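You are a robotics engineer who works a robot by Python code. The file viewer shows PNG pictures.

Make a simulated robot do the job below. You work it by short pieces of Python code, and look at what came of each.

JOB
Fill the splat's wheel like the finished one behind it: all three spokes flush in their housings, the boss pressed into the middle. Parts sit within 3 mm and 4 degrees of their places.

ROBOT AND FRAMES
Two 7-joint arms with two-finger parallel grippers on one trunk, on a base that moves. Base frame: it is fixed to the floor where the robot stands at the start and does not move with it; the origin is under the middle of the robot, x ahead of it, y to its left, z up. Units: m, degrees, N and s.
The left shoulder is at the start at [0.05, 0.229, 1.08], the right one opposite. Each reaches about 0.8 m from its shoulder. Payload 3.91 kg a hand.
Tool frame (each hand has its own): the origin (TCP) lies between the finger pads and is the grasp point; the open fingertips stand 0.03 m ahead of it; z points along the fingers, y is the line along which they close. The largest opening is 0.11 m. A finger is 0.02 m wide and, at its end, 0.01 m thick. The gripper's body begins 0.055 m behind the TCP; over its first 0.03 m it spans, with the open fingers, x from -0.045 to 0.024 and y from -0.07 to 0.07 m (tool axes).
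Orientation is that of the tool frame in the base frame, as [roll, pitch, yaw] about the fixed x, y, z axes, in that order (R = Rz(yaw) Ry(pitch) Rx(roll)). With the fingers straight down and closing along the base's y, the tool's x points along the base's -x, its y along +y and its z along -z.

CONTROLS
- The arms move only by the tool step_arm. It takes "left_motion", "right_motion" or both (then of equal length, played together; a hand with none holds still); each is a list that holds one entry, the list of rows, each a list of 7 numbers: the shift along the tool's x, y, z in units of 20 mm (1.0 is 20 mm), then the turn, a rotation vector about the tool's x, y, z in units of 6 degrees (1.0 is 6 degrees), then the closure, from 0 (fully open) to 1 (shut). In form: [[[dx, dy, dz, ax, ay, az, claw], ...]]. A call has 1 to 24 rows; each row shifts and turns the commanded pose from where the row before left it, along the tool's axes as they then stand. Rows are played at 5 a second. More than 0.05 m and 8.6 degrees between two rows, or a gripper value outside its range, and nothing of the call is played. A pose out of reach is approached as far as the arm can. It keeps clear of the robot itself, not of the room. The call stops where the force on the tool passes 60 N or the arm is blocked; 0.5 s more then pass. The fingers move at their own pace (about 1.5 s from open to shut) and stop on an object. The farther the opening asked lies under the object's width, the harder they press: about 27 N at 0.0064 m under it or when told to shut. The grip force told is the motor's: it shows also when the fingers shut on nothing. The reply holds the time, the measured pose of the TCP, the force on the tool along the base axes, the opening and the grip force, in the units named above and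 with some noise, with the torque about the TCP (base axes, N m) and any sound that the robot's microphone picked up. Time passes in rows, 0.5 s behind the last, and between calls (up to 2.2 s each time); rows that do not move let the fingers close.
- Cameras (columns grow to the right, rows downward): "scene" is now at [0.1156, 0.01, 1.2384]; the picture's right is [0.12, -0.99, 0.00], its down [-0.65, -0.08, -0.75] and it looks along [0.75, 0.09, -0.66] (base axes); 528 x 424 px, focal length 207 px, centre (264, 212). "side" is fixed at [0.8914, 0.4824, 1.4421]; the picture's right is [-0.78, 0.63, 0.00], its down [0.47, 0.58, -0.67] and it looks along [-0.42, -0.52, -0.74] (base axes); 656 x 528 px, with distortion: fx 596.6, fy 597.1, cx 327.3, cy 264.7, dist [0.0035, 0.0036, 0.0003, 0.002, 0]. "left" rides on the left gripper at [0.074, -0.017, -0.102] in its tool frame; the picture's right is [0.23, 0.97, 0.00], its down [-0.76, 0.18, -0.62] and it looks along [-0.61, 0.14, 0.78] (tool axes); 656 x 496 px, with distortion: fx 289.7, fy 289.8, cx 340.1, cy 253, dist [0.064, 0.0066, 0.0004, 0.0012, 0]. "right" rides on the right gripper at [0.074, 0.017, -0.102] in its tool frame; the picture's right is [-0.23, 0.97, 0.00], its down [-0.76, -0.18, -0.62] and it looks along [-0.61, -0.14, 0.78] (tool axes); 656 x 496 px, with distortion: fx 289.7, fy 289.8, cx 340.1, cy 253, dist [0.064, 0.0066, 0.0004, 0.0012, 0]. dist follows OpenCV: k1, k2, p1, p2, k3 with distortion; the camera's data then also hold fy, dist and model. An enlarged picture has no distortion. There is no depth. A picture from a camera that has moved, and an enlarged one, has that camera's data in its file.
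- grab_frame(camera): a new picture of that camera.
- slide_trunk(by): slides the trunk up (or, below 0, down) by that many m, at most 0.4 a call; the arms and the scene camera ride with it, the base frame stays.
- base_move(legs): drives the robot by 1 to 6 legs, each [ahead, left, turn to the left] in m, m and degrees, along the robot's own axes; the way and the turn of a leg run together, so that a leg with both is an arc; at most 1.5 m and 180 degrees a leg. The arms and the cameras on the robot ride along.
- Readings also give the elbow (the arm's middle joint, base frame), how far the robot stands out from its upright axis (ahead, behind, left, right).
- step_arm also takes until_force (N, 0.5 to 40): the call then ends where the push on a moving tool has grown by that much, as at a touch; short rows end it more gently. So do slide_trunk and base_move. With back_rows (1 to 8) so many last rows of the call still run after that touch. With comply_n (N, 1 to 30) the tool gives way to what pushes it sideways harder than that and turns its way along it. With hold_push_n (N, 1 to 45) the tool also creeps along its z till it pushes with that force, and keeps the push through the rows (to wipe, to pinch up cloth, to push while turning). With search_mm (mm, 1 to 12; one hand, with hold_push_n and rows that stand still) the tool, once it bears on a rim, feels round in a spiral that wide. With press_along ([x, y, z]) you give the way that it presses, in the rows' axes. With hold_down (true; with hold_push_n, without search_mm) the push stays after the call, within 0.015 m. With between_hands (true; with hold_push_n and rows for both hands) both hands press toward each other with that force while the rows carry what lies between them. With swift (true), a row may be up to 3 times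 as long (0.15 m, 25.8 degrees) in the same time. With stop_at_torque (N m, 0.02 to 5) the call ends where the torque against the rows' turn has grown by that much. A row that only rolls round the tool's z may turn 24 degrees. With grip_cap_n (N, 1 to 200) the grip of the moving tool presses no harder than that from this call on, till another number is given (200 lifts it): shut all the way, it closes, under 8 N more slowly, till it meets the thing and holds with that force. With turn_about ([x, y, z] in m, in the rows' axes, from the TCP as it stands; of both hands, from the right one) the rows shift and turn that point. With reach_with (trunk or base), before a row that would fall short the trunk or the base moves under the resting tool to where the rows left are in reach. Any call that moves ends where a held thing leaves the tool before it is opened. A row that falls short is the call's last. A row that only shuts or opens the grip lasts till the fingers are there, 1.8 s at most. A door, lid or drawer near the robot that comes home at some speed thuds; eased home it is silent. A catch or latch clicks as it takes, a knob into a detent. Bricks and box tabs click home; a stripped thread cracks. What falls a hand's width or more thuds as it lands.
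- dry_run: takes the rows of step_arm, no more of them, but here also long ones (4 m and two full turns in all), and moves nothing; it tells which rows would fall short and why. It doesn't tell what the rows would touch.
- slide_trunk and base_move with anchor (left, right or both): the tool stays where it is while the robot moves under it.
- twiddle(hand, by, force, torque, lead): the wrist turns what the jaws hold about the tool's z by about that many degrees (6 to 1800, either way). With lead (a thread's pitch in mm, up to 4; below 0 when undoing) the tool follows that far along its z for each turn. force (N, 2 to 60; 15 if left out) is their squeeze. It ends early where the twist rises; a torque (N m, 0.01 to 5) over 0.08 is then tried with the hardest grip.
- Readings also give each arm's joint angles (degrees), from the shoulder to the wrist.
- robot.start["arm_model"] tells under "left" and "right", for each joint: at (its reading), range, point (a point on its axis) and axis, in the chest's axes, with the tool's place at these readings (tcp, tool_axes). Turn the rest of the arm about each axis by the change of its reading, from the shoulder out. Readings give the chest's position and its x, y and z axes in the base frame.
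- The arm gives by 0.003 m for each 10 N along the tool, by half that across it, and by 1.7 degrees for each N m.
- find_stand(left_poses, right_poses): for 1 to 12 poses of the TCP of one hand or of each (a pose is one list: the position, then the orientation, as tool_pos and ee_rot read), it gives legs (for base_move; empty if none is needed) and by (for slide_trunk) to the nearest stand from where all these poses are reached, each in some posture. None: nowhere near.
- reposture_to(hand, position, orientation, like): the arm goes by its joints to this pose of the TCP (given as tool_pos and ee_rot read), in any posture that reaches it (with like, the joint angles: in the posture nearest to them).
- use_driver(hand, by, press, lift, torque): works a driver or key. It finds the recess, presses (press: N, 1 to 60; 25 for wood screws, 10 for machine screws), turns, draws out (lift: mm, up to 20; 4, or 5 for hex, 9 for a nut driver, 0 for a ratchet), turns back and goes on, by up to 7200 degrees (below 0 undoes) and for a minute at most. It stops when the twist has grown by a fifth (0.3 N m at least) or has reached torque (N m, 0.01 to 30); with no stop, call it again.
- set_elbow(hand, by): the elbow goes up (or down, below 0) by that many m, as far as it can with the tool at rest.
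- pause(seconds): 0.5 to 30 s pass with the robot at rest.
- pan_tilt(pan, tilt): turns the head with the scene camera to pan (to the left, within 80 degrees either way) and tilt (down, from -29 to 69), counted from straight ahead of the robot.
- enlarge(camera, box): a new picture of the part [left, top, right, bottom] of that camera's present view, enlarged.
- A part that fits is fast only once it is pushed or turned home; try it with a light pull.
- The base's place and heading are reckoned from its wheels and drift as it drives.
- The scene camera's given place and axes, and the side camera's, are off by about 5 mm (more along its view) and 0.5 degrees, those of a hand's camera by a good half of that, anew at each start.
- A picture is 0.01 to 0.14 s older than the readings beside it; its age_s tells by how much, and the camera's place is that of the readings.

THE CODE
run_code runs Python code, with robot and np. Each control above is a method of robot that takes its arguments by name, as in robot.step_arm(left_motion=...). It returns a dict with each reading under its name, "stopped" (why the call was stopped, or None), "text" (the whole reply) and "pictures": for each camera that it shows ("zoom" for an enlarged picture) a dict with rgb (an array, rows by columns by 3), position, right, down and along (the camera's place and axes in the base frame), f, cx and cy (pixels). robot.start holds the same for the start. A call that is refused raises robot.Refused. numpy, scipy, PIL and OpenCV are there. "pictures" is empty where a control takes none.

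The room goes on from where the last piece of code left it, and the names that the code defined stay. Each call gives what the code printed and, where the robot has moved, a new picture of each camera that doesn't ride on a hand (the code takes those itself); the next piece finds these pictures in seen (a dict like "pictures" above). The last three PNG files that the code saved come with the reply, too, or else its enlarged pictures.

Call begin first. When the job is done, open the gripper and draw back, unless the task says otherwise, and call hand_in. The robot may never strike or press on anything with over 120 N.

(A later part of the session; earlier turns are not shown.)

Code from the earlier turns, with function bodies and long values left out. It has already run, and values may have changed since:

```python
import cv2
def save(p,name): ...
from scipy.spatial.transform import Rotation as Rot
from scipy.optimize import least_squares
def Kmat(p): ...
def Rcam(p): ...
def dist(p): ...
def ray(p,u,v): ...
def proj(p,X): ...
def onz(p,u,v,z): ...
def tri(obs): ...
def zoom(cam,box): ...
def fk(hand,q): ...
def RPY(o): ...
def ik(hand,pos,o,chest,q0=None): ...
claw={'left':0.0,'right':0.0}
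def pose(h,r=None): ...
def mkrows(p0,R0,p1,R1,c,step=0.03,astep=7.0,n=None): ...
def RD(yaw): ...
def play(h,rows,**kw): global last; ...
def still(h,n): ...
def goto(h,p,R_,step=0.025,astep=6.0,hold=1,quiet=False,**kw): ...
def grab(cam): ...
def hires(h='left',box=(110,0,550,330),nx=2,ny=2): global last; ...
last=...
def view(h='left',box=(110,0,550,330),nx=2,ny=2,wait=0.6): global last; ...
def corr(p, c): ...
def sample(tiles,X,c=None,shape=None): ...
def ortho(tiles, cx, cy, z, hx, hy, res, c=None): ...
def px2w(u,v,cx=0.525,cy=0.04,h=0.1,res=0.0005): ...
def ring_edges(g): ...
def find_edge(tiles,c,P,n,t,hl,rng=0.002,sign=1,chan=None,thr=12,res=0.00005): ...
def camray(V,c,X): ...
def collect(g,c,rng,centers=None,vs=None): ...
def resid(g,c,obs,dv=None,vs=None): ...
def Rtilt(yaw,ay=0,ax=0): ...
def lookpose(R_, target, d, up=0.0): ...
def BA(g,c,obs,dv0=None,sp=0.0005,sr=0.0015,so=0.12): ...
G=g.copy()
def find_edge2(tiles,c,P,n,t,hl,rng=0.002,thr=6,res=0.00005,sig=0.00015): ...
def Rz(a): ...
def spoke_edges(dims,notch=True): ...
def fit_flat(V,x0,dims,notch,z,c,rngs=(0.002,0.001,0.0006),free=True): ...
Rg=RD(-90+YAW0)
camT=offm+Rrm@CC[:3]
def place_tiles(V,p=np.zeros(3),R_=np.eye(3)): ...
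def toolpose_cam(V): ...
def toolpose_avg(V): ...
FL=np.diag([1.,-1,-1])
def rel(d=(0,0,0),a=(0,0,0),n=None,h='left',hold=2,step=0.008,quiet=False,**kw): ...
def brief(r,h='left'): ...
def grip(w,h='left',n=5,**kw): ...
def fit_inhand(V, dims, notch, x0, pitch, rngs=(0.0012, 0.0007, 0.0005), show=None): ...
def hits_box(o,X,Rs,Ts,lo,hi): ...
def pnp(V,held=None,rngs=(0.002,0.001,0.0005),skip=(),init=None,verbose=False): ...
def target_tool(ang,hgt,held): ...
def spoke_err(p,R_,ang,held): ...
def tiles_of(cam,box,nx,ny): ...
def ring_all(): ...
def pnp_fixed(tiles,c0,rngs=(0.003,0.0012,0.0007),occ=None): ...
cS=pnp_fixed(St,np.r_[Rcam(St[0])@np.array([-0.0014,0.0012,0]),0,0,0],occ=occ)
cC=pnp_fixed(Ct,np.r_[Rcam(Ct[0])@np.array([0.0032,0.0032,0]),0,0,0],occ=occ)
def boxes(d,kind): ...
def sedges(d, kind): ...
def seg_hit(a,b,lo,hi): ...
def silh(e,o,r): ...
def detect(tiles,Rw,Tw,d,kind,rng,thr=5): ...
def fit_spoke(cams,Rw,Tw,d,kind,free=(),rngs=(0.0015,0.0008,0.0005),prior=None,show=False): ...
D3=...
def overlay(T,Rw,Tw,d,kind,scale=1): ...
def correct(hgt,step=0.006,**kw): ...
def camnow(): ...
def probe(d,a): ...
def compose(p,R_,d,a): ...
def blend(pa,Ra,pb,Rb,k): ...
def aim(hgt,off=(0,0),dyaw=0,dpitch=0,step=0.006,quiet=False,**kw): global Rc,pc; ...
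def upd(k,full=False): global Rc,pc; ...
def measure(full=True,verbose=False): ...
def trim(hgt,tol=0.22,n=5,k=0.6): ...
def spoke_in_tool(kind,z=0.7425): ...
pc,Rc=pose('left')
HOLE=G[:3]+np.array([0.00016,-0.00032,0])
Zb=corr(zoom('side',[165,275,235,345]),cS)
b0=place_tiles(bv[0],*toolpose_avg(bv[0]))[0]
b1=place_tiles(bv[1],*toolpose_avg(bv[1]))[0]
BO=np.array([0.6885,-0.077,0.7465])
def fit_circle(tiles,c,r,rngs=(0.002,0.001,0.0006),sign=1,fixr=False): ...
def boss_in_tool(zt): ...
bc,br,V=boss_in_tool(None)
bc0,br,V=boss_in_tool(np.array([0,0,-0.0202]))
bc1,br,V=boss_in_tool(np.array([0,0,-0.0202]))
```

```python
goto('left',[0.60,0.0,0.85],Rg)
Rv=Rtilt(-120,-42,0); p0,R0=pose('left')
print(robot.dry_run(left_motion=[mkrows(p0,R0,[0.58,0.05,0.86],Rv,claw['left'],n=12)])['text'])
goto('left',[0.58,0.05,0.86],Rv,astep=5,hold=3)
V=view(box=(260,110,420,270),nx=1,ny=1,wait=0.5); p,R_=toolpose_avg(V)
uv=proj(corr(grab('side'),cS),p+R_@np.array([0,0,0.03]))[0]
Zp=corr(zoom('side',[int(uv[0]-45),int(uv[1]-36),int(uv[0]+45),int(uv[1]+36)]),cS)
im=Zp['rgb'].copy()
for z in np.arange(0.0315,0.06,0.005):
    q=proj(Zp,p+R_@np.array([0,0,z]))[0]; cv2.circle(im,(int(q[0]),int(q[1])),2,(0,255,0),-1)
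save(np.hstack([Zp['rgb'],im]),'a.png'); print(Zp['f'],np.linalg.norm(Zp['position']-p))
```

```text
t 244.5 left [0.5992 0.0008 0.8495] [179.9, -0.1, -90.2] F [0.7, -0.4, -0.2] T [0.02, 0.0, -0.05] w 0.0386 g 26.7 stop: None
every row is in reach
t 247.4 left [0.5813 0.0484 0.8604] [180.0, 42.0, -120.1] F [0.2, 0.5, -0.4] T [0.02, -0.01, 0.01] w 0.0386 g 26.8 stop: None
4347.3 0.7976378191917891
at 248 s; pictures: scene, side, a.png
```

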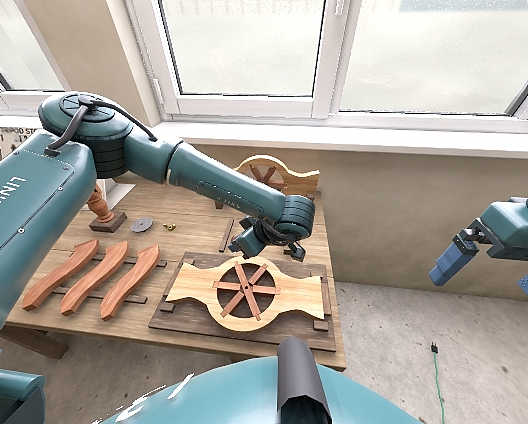

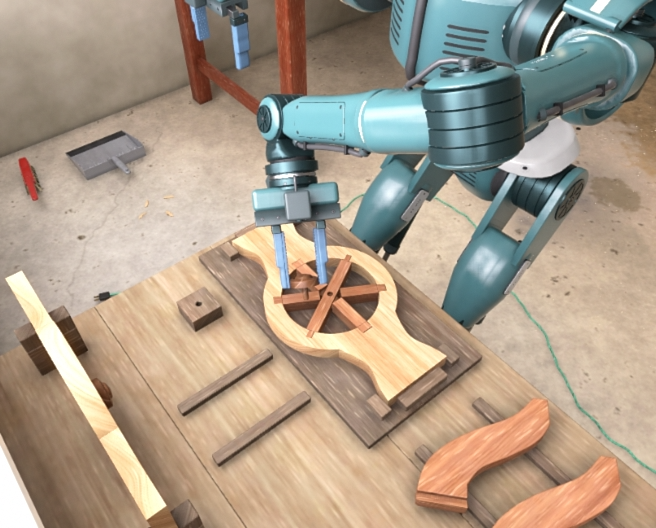

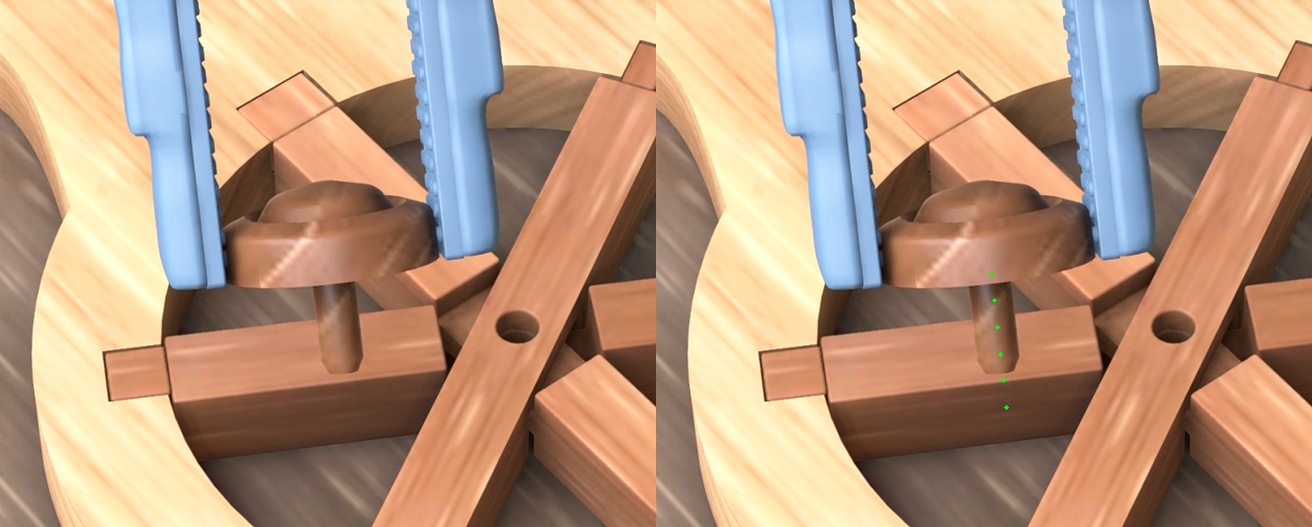

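```python
ANG=-90; held=(FL.copy(),np.array([0.0001,-0.0003,0.0315])); OFF=(0.00032,0.00016)
goto('left',[0.56,0.04,0.86],Rg,astep=5)
pt,Rt=target_tool(ANG,0.045,held); goto('left',pt,Rt,step=0.012,hold=3)
def updb(k):
    global pc,Rc,V,p,R_
    V=view(box=(110,0,580,300),nx=3,ny=2,wait=0.5); p,R_=pnp(V,None,verbose=False)
    pc,Rc=blend(pc,Rc,p,R_,k)
    base=p+R_@held[1]-HOLE; tip=p+R_@(held[1]+[0,0,0.0187])-HOLE
    print('disc underside vs hole',np.round(base*1000,2),'peg tip',np.round(tip*1000,2),'rpy',np.round(Rot.from_matrix(R_).as_euler('xyz',degrees=True),2),'F',last['left_ft_force'])
    save(V['full'],'a.png')
pc,Rc=pose('left'); updb(1)
bc1,br,_=boss_in_tool(np.array([0,0,-0.0202]))
aim(0.033,OFF,quiet=True); updb(0.5)
aim(0.022,OFF,quiet=True,step=0.003,until_force=4); updb(0.35)
save(zoom('side',[290,255,370,320]),'b.png')
```

```text
t 250.8 left [0.5603 0.0414 0.8595] [179.9, 0.1, -90.2] F [-0.1, 0.6, 0.5] T [0.02, 0.01, 0.02] w 0.0386 g 26.8 stop: None
t 252.5 left [0.5244 0.0392 0.8182] [179.9, 0.2, -90.3] F [0.0, 0.2, -0.1] T [-0.02, 0.05, -0.06] w 0.0386 g 27.3 stop: None
disc underside vs hole [ 0.11  0.99 44.44] peg tip [ 0.08  1.02 25.74] rpy [179.91   0.1  -90.33] F [0.1, 0.4, -0.4]
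boss in tool [-0.0761 -0.2455 20.2   ] r 15.060990789433232 22 0.006350699811053309 tool [0.5242 0.0391 0.8186]
disc underside vs hole [-0.68 -0.46 33.19] peg tip [-0.71 -0.44 14.49] rpy [179.92   0.07 -90.33] F [0.6, -0.9, 0.4]
disc underside vs hole [ 0.45  0.18 22.07] peg tip [0.41 0.21 3.37] rpy [179.9    0.09 -90.33] F [0.2, 0.3, -0.1]
at 257 s; pictures: scene, side, a.png, b.png
```

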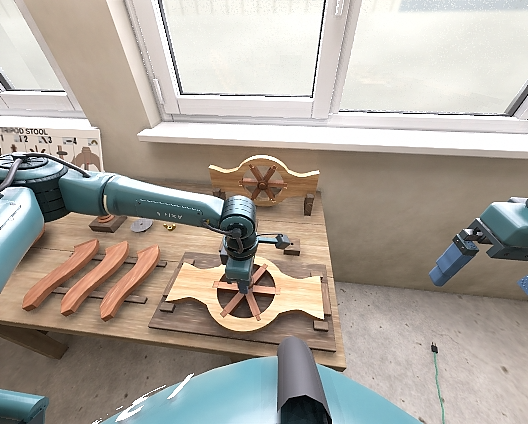

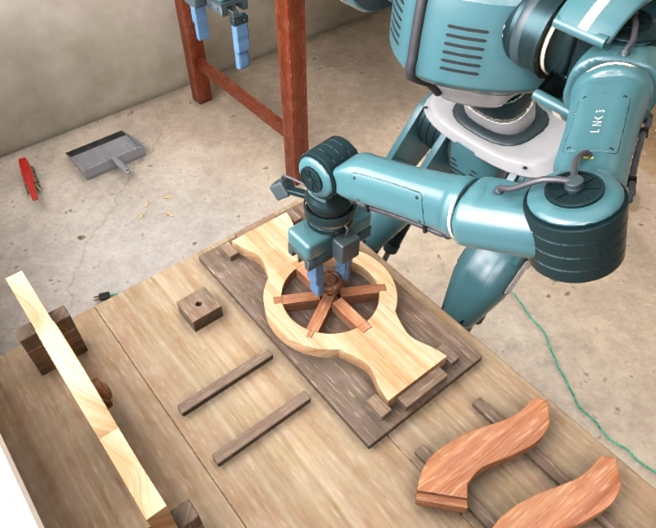

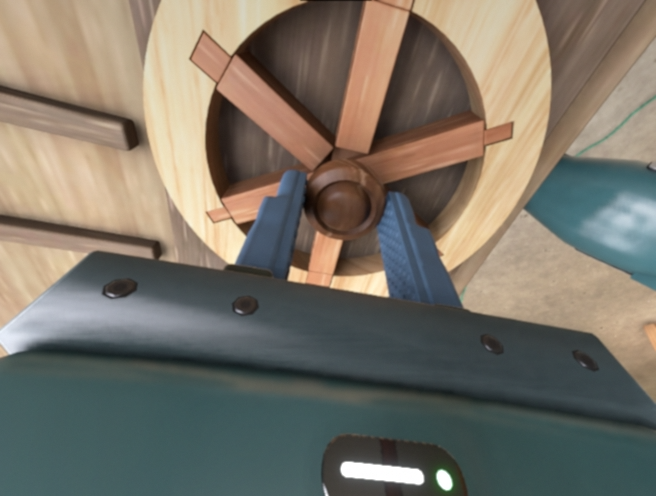

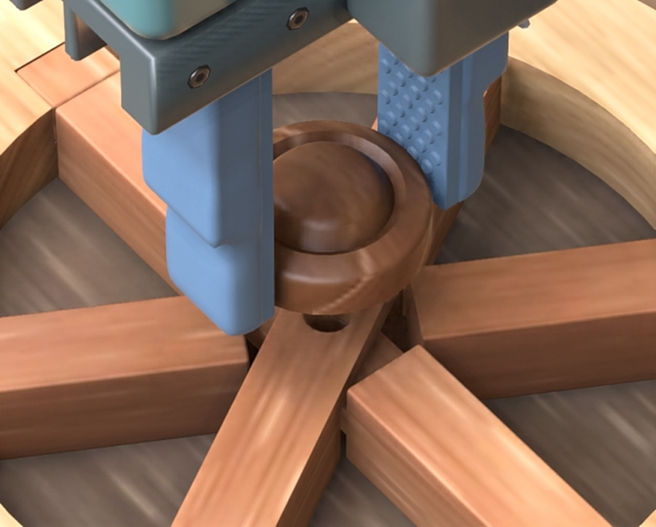

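```python
r=aim(0.012,OFF,step=0.001,until_force=6); updb(0.2)
if not r['stopped']:
    r=aim(-0.002,OFF,step=0.001,until_force=6); updb(0.0)
save(zoom('side',[290,255,370,320]),'b.png')
```

```text
t 259.6 left [0.5233 0.0384 0.7883] [-179.5, -0.2, -90.2] F [-1.2, 2.1, 1.0] T [0.08, 0.05, -0.01] w 0.0386 g 26.9 stop: None
disc underside vs hole [-0.06  0.47 12.37] peg tip [ 0.05  0.42 -6.33] rpy [-179.67   -0.12  -90.33] F [-0.7, 2.9, -0.1]
t 263.7 left [0.5238 0.0393 0.7739] [-179.8, -0.1, -90.2] F [-0.3, 0.4, -1.2] T [0.0, -0.02, -0.01] w 0.0386 g 26.8 stop: None
disc underside vs hole [ 0.03  0.53 -1.18] peg tip [  0.13   0.45 -19.88] rpy [-179.69   -0.24  -90.31] F [-0.7, 0.0, 1.0]
at 264 s; pictures: scene, side, a.png, b.png
```

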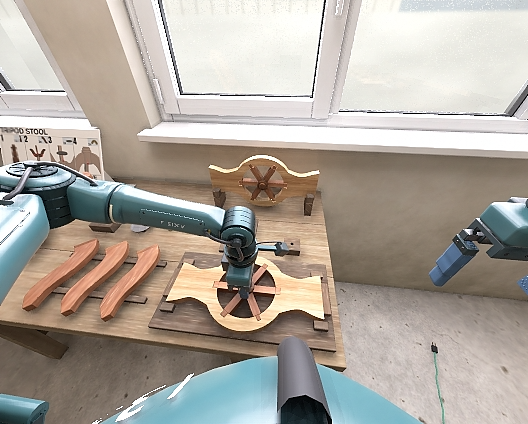

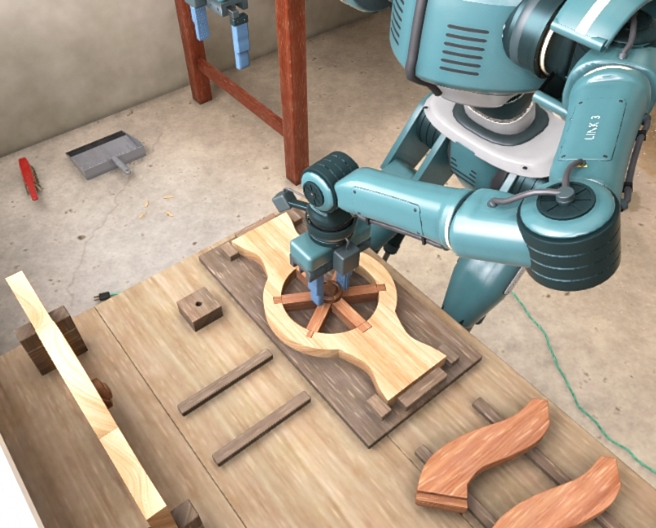

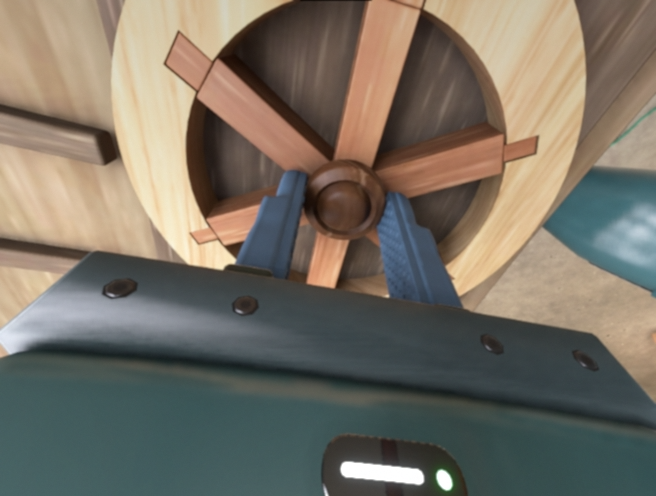

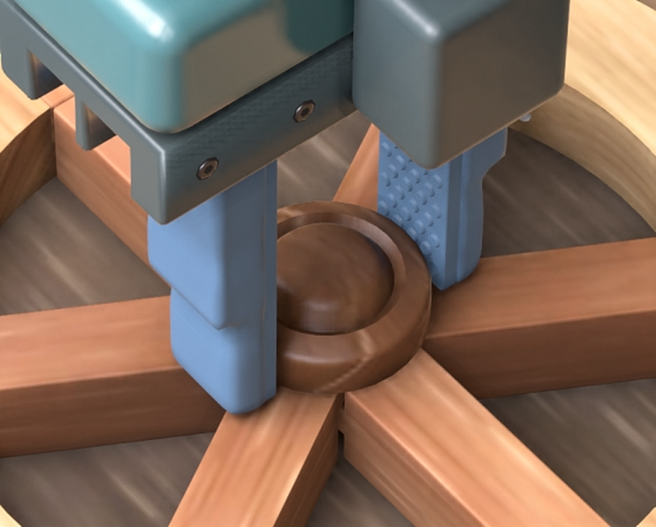

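```python
print(r['text'])
pT,RT=p.copy(),R_.copy()
bc2,br,Vb=boss_in_tool(np.array([0,0,-0.0202])); print('depth',(bc2[2]-camT[2])*0.015/br+camT[2])
def boss_world(tilesets,c0):
    # groove circle of radius 15 mm, seen by several calibrated cameras
    c=np.array(c0,float)
    for it in range(3):
        ob=[]
        for tl in tilesets:
            for a in np.radians(np.arange(0,360,10)):
                n=np.array([np.cos(a),np.sin(a),0]); t=np.array([-n[1],n[0],0])
                f=find_edge(tl,None,c+n*0.015,n,t,0.0008,[0.0018,0.001,0.0006][it],sign=1,thr=5)
                if f: ob.append((tl[0]['position'],f[0]))
        def F(y):
            return np.array([(np.linalg.norm((o+(X-o)*(y[2]-o[2])/(X[2]-o[2]))[:2]-y[:2])-0.015)*1000 for o,X in ob])
        s=least_squares(F,c,loss='cauchy',f_scale=0.08,x_scale=0.001); c=s.x
    print('groove centre vs ring centre mm',np.round((c-G[:3])*1000,2),len(ob),round(np.median(np.abs(s.fun)),3)); return c
St=tiles_of('side',(255,235,405,365),2,2); cS=pnp_fixed(St,cS,rngs=(0.001,0.0007))
Zs=corr(zoom('side',[290,255,370,320]),cS)
cw=boss_world([place_tiles(Vb,pT,RT),[Zs]],HOLE+[0,0,0.011])
```

```text
clock: 263.7
left_tool_pos: [0.5238, 0.0393, 0.7739]
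left_ee_rot: [-179.8, -0.1, -90.2]
left_ft_force: [-0.3, 0.4, -1.2]
left_mean force: [-0.3, -0.2, -0.17]
left_ft_torque: [0.0, -0.02, -0.01]
left_width: 0.0386
left_finger_force: 26.8
left_joint angles: [86.3, 30.7, -107.7, 111.6, -100.8, 72.9, -7.1]
left_elbow: [0.4691, 0.3211, 1.055]
right_tool_pos: [0.4511, -0.3297, 0.9884]
right_ee_rot: [180.0, 0.1, -180.0]
right_ft_force: [-0.5, -0.1, -0.4]
right_mean force: [-0.21, -0.2, 0.01]
right_ft_torque: [0.02, -0.01, 0.02]
right_width: 0.1098
right_finger_force: 0.2
right_joint angles: [98.1, 74.5, -75.5, 132.6, -72.9, 104.7, -119.4]
right_elbow: [0.2883, -0.5715, 1.098]
left joints allow a turn about the tool's z of: [160.0, -180.0]
trunk travel left (down, up): [-0.296, 0.207]
robot x, y, heading: [0.1434, -0.0484, -0.2]
stands out: [0.437, 0.295, 0.435, 0.586]
chest position: [0.1432, -0.0497, 1.078]
chest axes: [[1.0, -0.0009, 0.0], [0.0009, 1.0, 0.0], [0.0, 0.0, 1.0]]
head pan, tilt: [6.6, 41.2]
stops so far: 1
boss in tool [-0.0695 -0.2449 20.2   ] r 15.064180352713294 22 0.002071426028414994 tool [0.5243 0.0393 0.7736]
depth 0.019681106876105095
n 57 med 0.04443716091832923 [-2.0135 -1.2619 -9.641 ] [-0.0428  0.2306  0.0377]
groove centre vs ring centre mm [ 0.13 -0.39 11.49] 36 0.057
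at 265 s; pictures: scene, side, a.png
```

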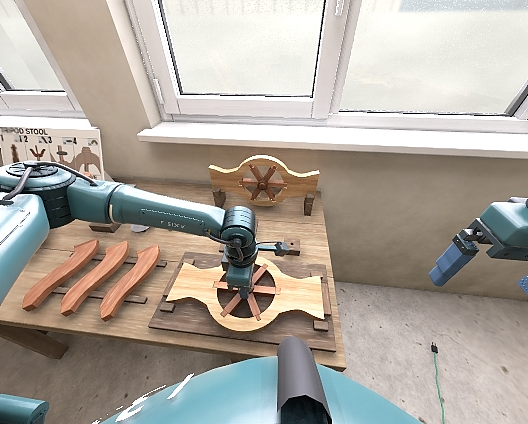

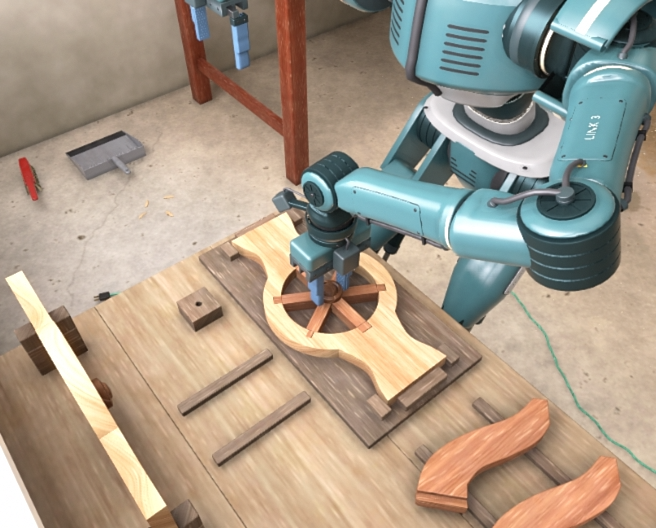

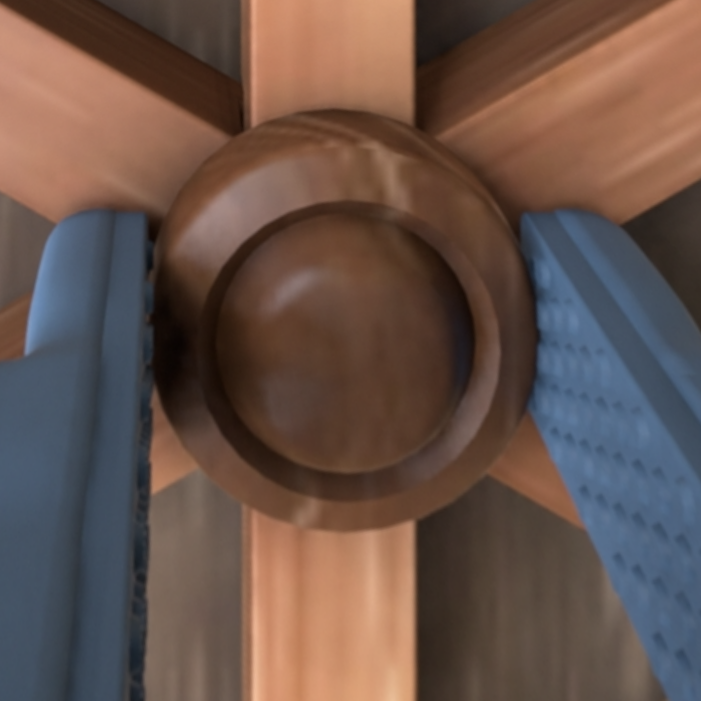

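```python
def bossnow():
    global cS
    updb(0); pT,RT=p.copy(),R_.copy()
    Vb=view(box=(260,110,420,270),nx=1,ny=1,wait=0)
    Zs=corr(zoom('side',[290,255,370,320]),cS); save(Zs,'b.png')
    return boss_world([place_tiles(Vb,pT,RT),[Zs]],HOLE+[0,0,0.011])
r=rel([0,0,0.008],step=0.0005,until_force=12,hold=3); print([l for l in r['text'].split('\n') if 'mean' in l])
bossnow()
```

```text
t 267.6 left [0.5239 0.0394 0.7738] [-179.8, -0.1, -90.2] F [0.9, 0.4, 0.1] T [0.1, 0.04, -0.02] w 0.0386 g 27.2 stop: stopped in row 11 (left hand): the force on the tool changed by as much as was asked; the commanded pose now lies on the row's line, as far along as the tool got
    ['heard: snap', "stopped in row 11 (left hand): the force on the tool changed by as much as was asked; the commanded pose now lies on the row's line, as far along as the tool got"]
[]
disc underside vs hole [-0.06  0.61 -1.36] peg tip [  0.03   0.56 -20.06] rpy [-179.74   -0.17  -90.34] F [0.1, 0.2, 0.1]
groove centre vs ring centre mm [ 0.09 -0.36 11.42] 36 0.057
at 268 s; pictures: scene, side, a.png, b.png
```

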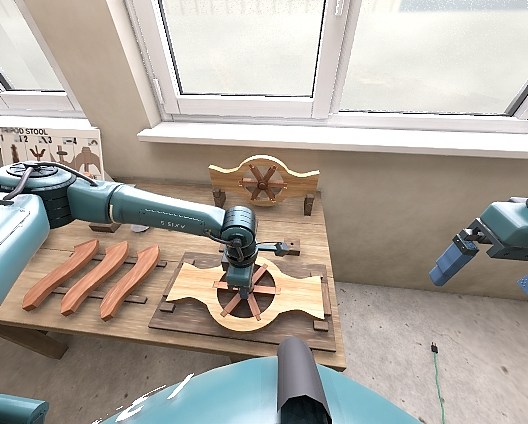

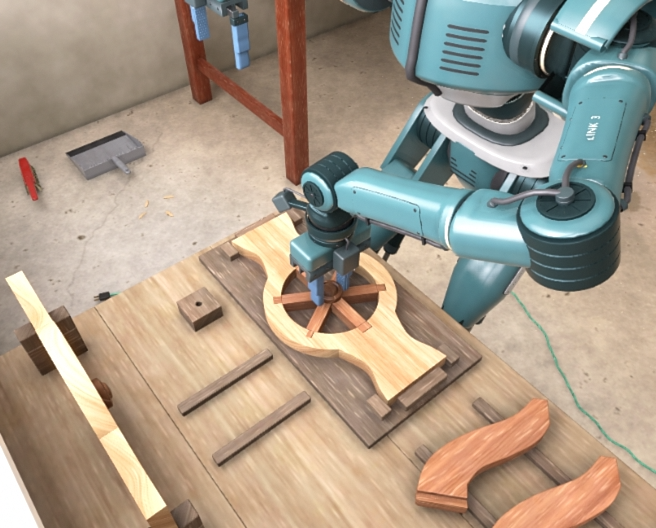

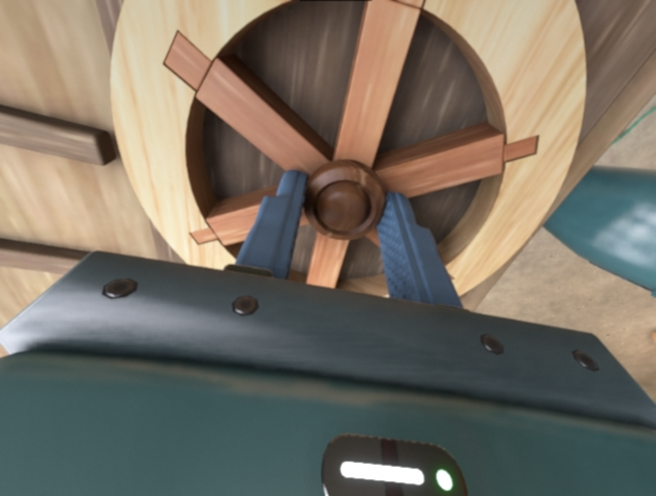

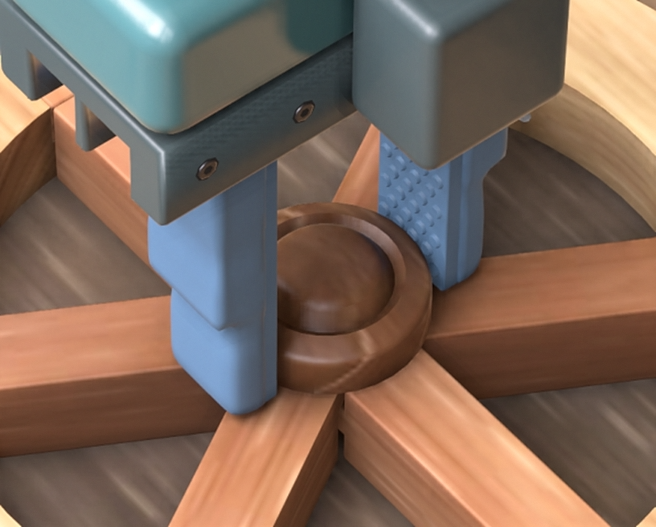

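```python
r=rel([0,0,-0.002],step=0.00025,until_force=3,hold=3); print([l for l in r['text'].split('\n') if 'mean' in l])
bossnow()
St=tiles_of('side',(255,235,405,365),2,2); save(zoom('side',[268,240,398,350]),'c.png')
```

```text
t 270.4 left [0.5236 0.0392 0.7737] [-179.8, -0.1, -90.1] F [-0.5, -0.5, -0.9] T [-0.02, 0.02, -0.01] w 0.0386 g 26.7 stop: None
['left_mean force: [-0.37, -0.27, -1.03]', 'right_mean force: [-0.07, -0.07, 0.1]']
disc underside vs hole [-0.1   0.69 -0.71] peg tip [ -0.     0.62 -19.41] rpy [-179.72   -0.22  -90.3 ] F [0.0, -0.2, -0.5]
groove centre vs ring centre mm [ 0.04 -0.29 12.09] 36 0.057
at 271 s; pictures: scene, side, a.png, b.png, c.png
```

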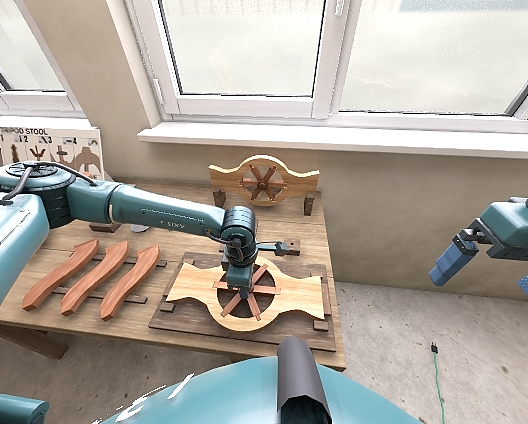

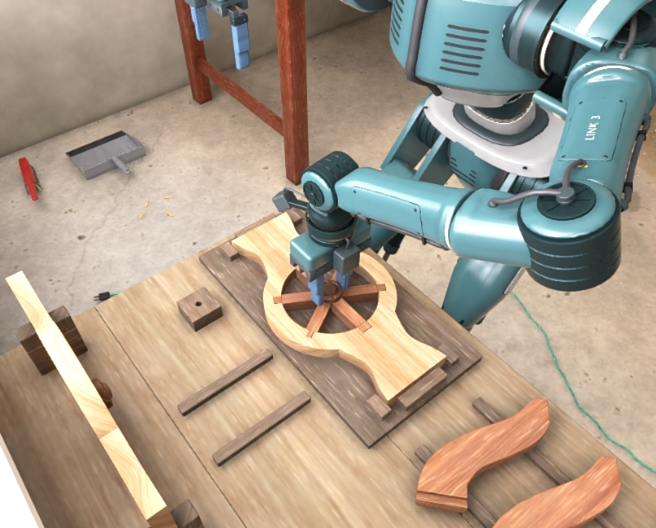

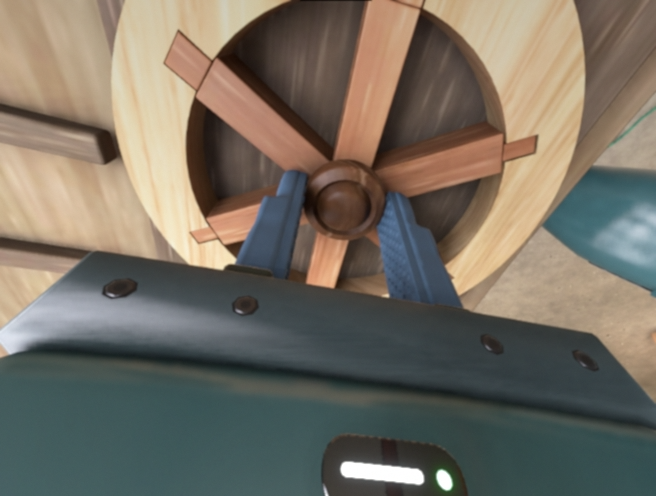

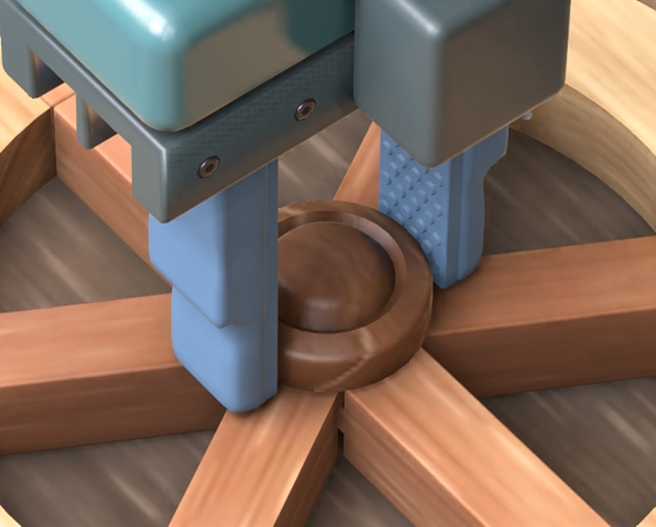

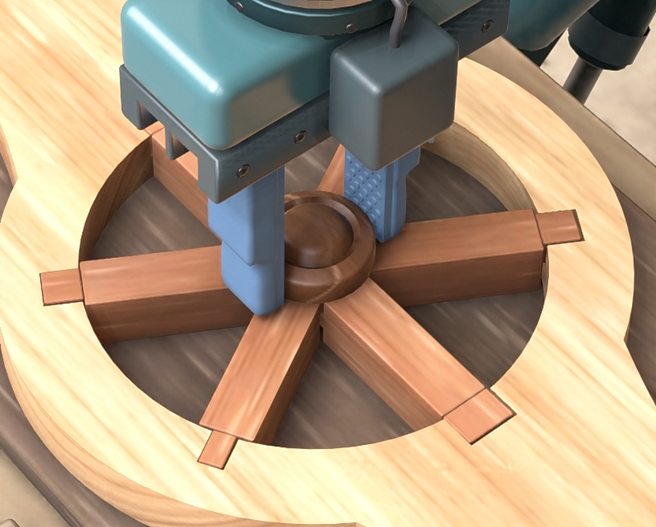

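```python
r=rel([0,0,0.009],step=0.0005,until_force=14,hold=3)
bossnow()
grip(0.06,n=5); rel([0,0,-0.07],step=0.01)
claw['left']=0.0
goto('left',[0.525,0.015,0.87],-90,hold=4)
V=view(box=(130,0,560,300),nx=3,ny=2,wait=1.0); p,R_=pnp(V,None,verbose=True); tlH=place_tiles(V,p,R_)
save(ortho(tlH,G[0],G[1],G[2],0.1,0.1,0.00025),'a.png')
goto('left',[0.48,0.25,0.97],-140,hold=3)
St=tiles_of('side',(255,235,405,365),2,2); cS=pnp_fixed(St,cS,rngs=(0.001,0.0007))
Ct=tiles_of('scene',(200,250,292,340),2,2); cC=pnp_fixed(Ct,cC)
cams=[tlH,[corr(t,cS) for t in St],[corr(t,cC) for t in Ct]]
for kind,ang in (('med',-30),('wide',-90),('nar',-150)):
    Rw,Tw,_=fit_spoke(cams,Rz(np.radians(ang)+G[3]),G[:3].copy(),D3[kind],kind,rngs=(0.001,0.0005))
    spoke_err(np.zeros(3),np.eye(3),ang,(Rw,Tw))
boss_world(cams,HOLE+[0,0,0.011])
save(zoom('side',[255,235,405,365]),'b.png'); save(zoom('scene',[160,145,340,345]),'c.png')
```

```text
t 274.5 left [0.524  0.0388 0.7738] [-179.8, -0.1, -90.2] F [-0.8, 0.6, -0.1] T [0.02, 0.02, 0.01] w 0.0386 g 27.0 stop: stopped in row 15 (left hand): the force on the tool changed by as much as was asked; the commanded pose now lies on the row's line, as far along as the tool got
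    ["stopped in row 15 (left hand): the force on the tool changed by as much as was asked; the commanded pose now lies on the row's line, as far along as the tool got"]
disc underside vs hole [-0.08  0.55 -1.38] peg tip [  0.01   0.48 -20.08] rpy [-179.72   -0.2   -90.31] F [0.2, 0.2, 0.0]
groove centre vs ring centre mm [ 0.05 -0.46 11.44] 37 0.059
t 276.3 left [0.524  0.0388 0.7739] [-179.8, -0.1, -90.2] F [0.3, 0.3, -0.2] T [0.03, -0.02, 0.0] w 0.0595 g 0.1 stop: None
t 278.4 left [0.5244 0.0391 0.8439] [-179.8, -0.1, -90.2] F [-0.8, -0.7, -0.1] T [0.02, 0.02, 0.0] w 0.0595 g 0.0 stop: None
t 279.7 left [0.5247 0.0136 0.8688] [179.8, -0.1, -90.2] F [-0.7, -0.2, 0.0] T [0.02, -0.01, -0.01] w 0.1102 g 0.1 stop: None
pnp n 70 med 0.030552269919513993 dp vs readings [0.6934 1.2758 0.3361] [-0.1137  0.0197 -0.0505] sd [0.0768 0.0771 0.0379 0.5297 0.4693 0.293 ]
t 283.6 left [0.4777 0.2521 0.9715] [-179.8, 0.4, -140.0] F [0.3, -0.5, -0.7] T [0.0, 0.01, 0.01] w 0.1102 g 0.1 stop: None
n 73 med 0.045014619024720766 [-1.717  -1.0268 -9.7181] [-0.032   0.2156  0.0419]
n 74 med 0.04425860349437964 [-0.9787 -2.4994  0.3093] [ 0.0113 -0.0798  0.3061]
edges [33, 30, 32] med 0.046 p90 0.295 dims [73.9  86.65 17.9  12.9  16.8  21.   10.5   0.7 ] sd [0.04 0.02 0.03 1.45 0.52 0.23]
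spoke vs seat: along,across,up mm [ 0.58 -0.26  0.01] roll,pitch,yaw [-0.43 -0.03  0.  ] near end [80.58 -0.26  0.05] far end [-79.42  -0.26  -0.03]
edges [28, 31, 32] med 0.048 p90 0.15 dims [73.9  86.65 17.9  17.9  16.8  21.   10.5   0.7 ] sd [0.04 0.02 0.02 1.58 0.45 0.2 ]
spoke vs seat: along,across,up mm [0.46 0.37 0.08] roll,pitch,yaw [-0.45 -0.02  0.01] near end [80.46  0.39  0.11] far end [-79.54   0.35   0.06]
edges [28, 25, 31] med 0.038 p90 0.269 dims [73.9  86.65 17.9   7.9  16.8  21.   10.5   0.7 ] sd [0.06 0.01 0.04 1.34 0.76 0.2 ]
spoke vs seat: along,across,up mm [-0.08  0.12  0.45] roll,pitch,yaw [0.01 0.11 0.  ] near end [79.92  0.12  0.29] far end [-80.08   0.11   0.61]
groove centre vs ring centre mm [ 0.08 -0.48 11.39] 75 0.047
at 284 s; pictures: scene, side, a.png, b.png, c.png
```

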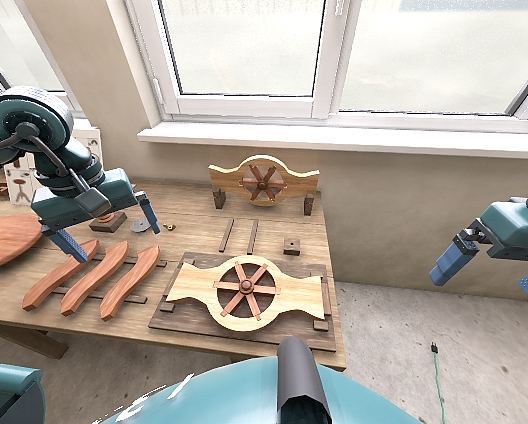

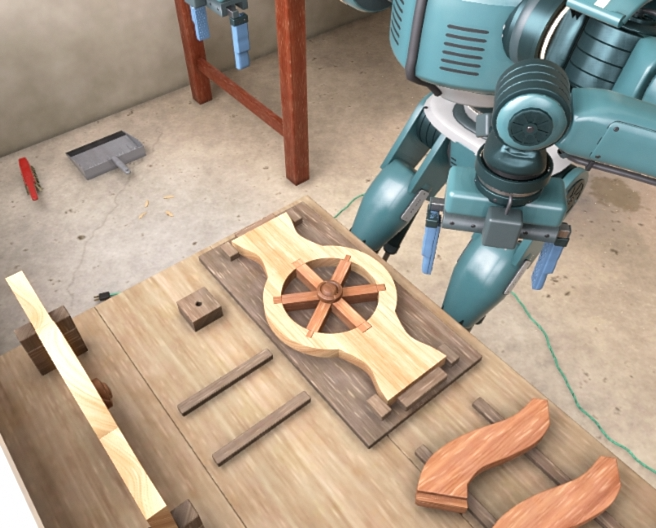

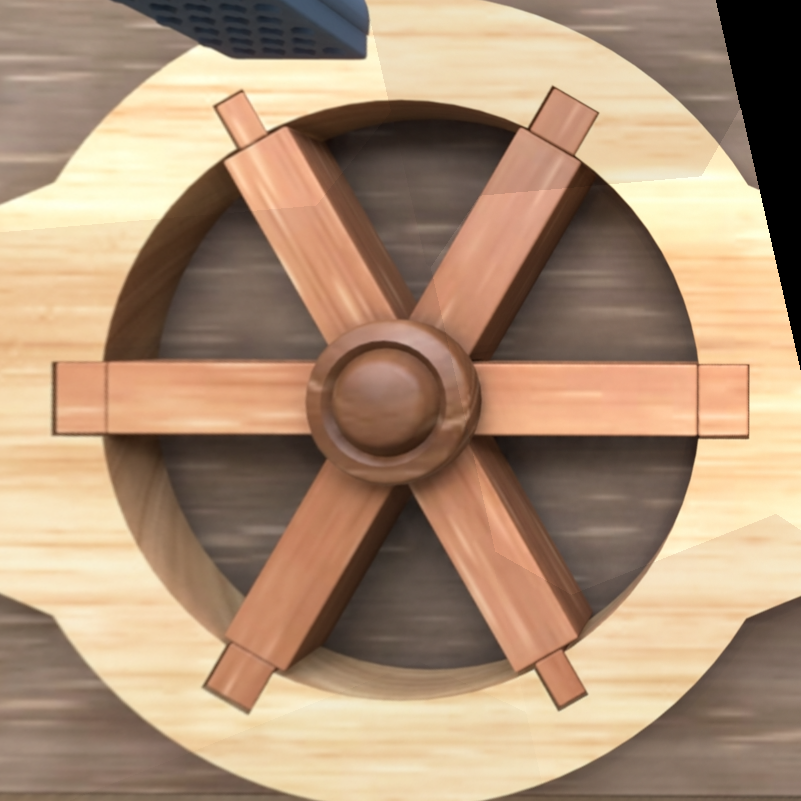

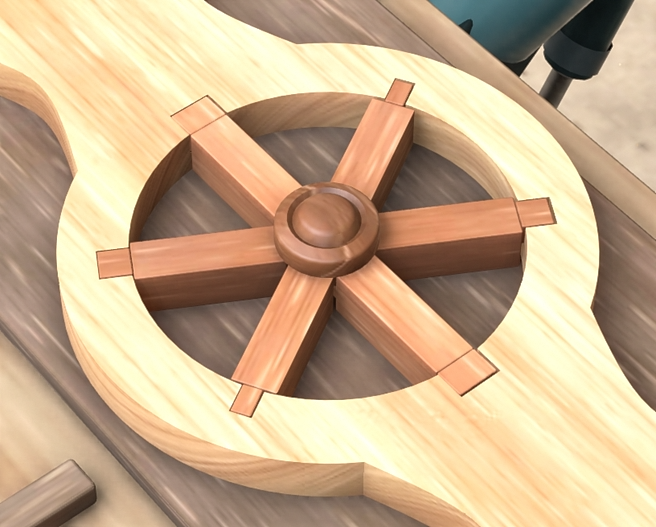

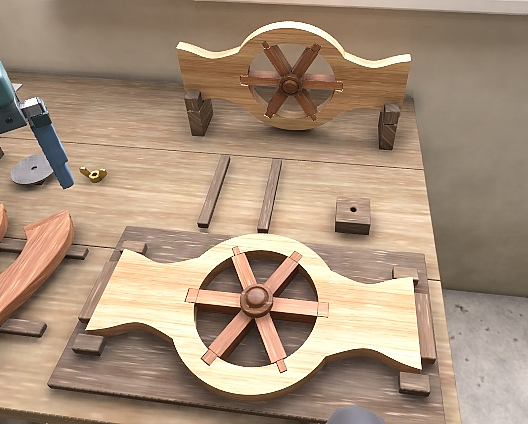

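Request:
hand_in()

```text
Handed in.
```

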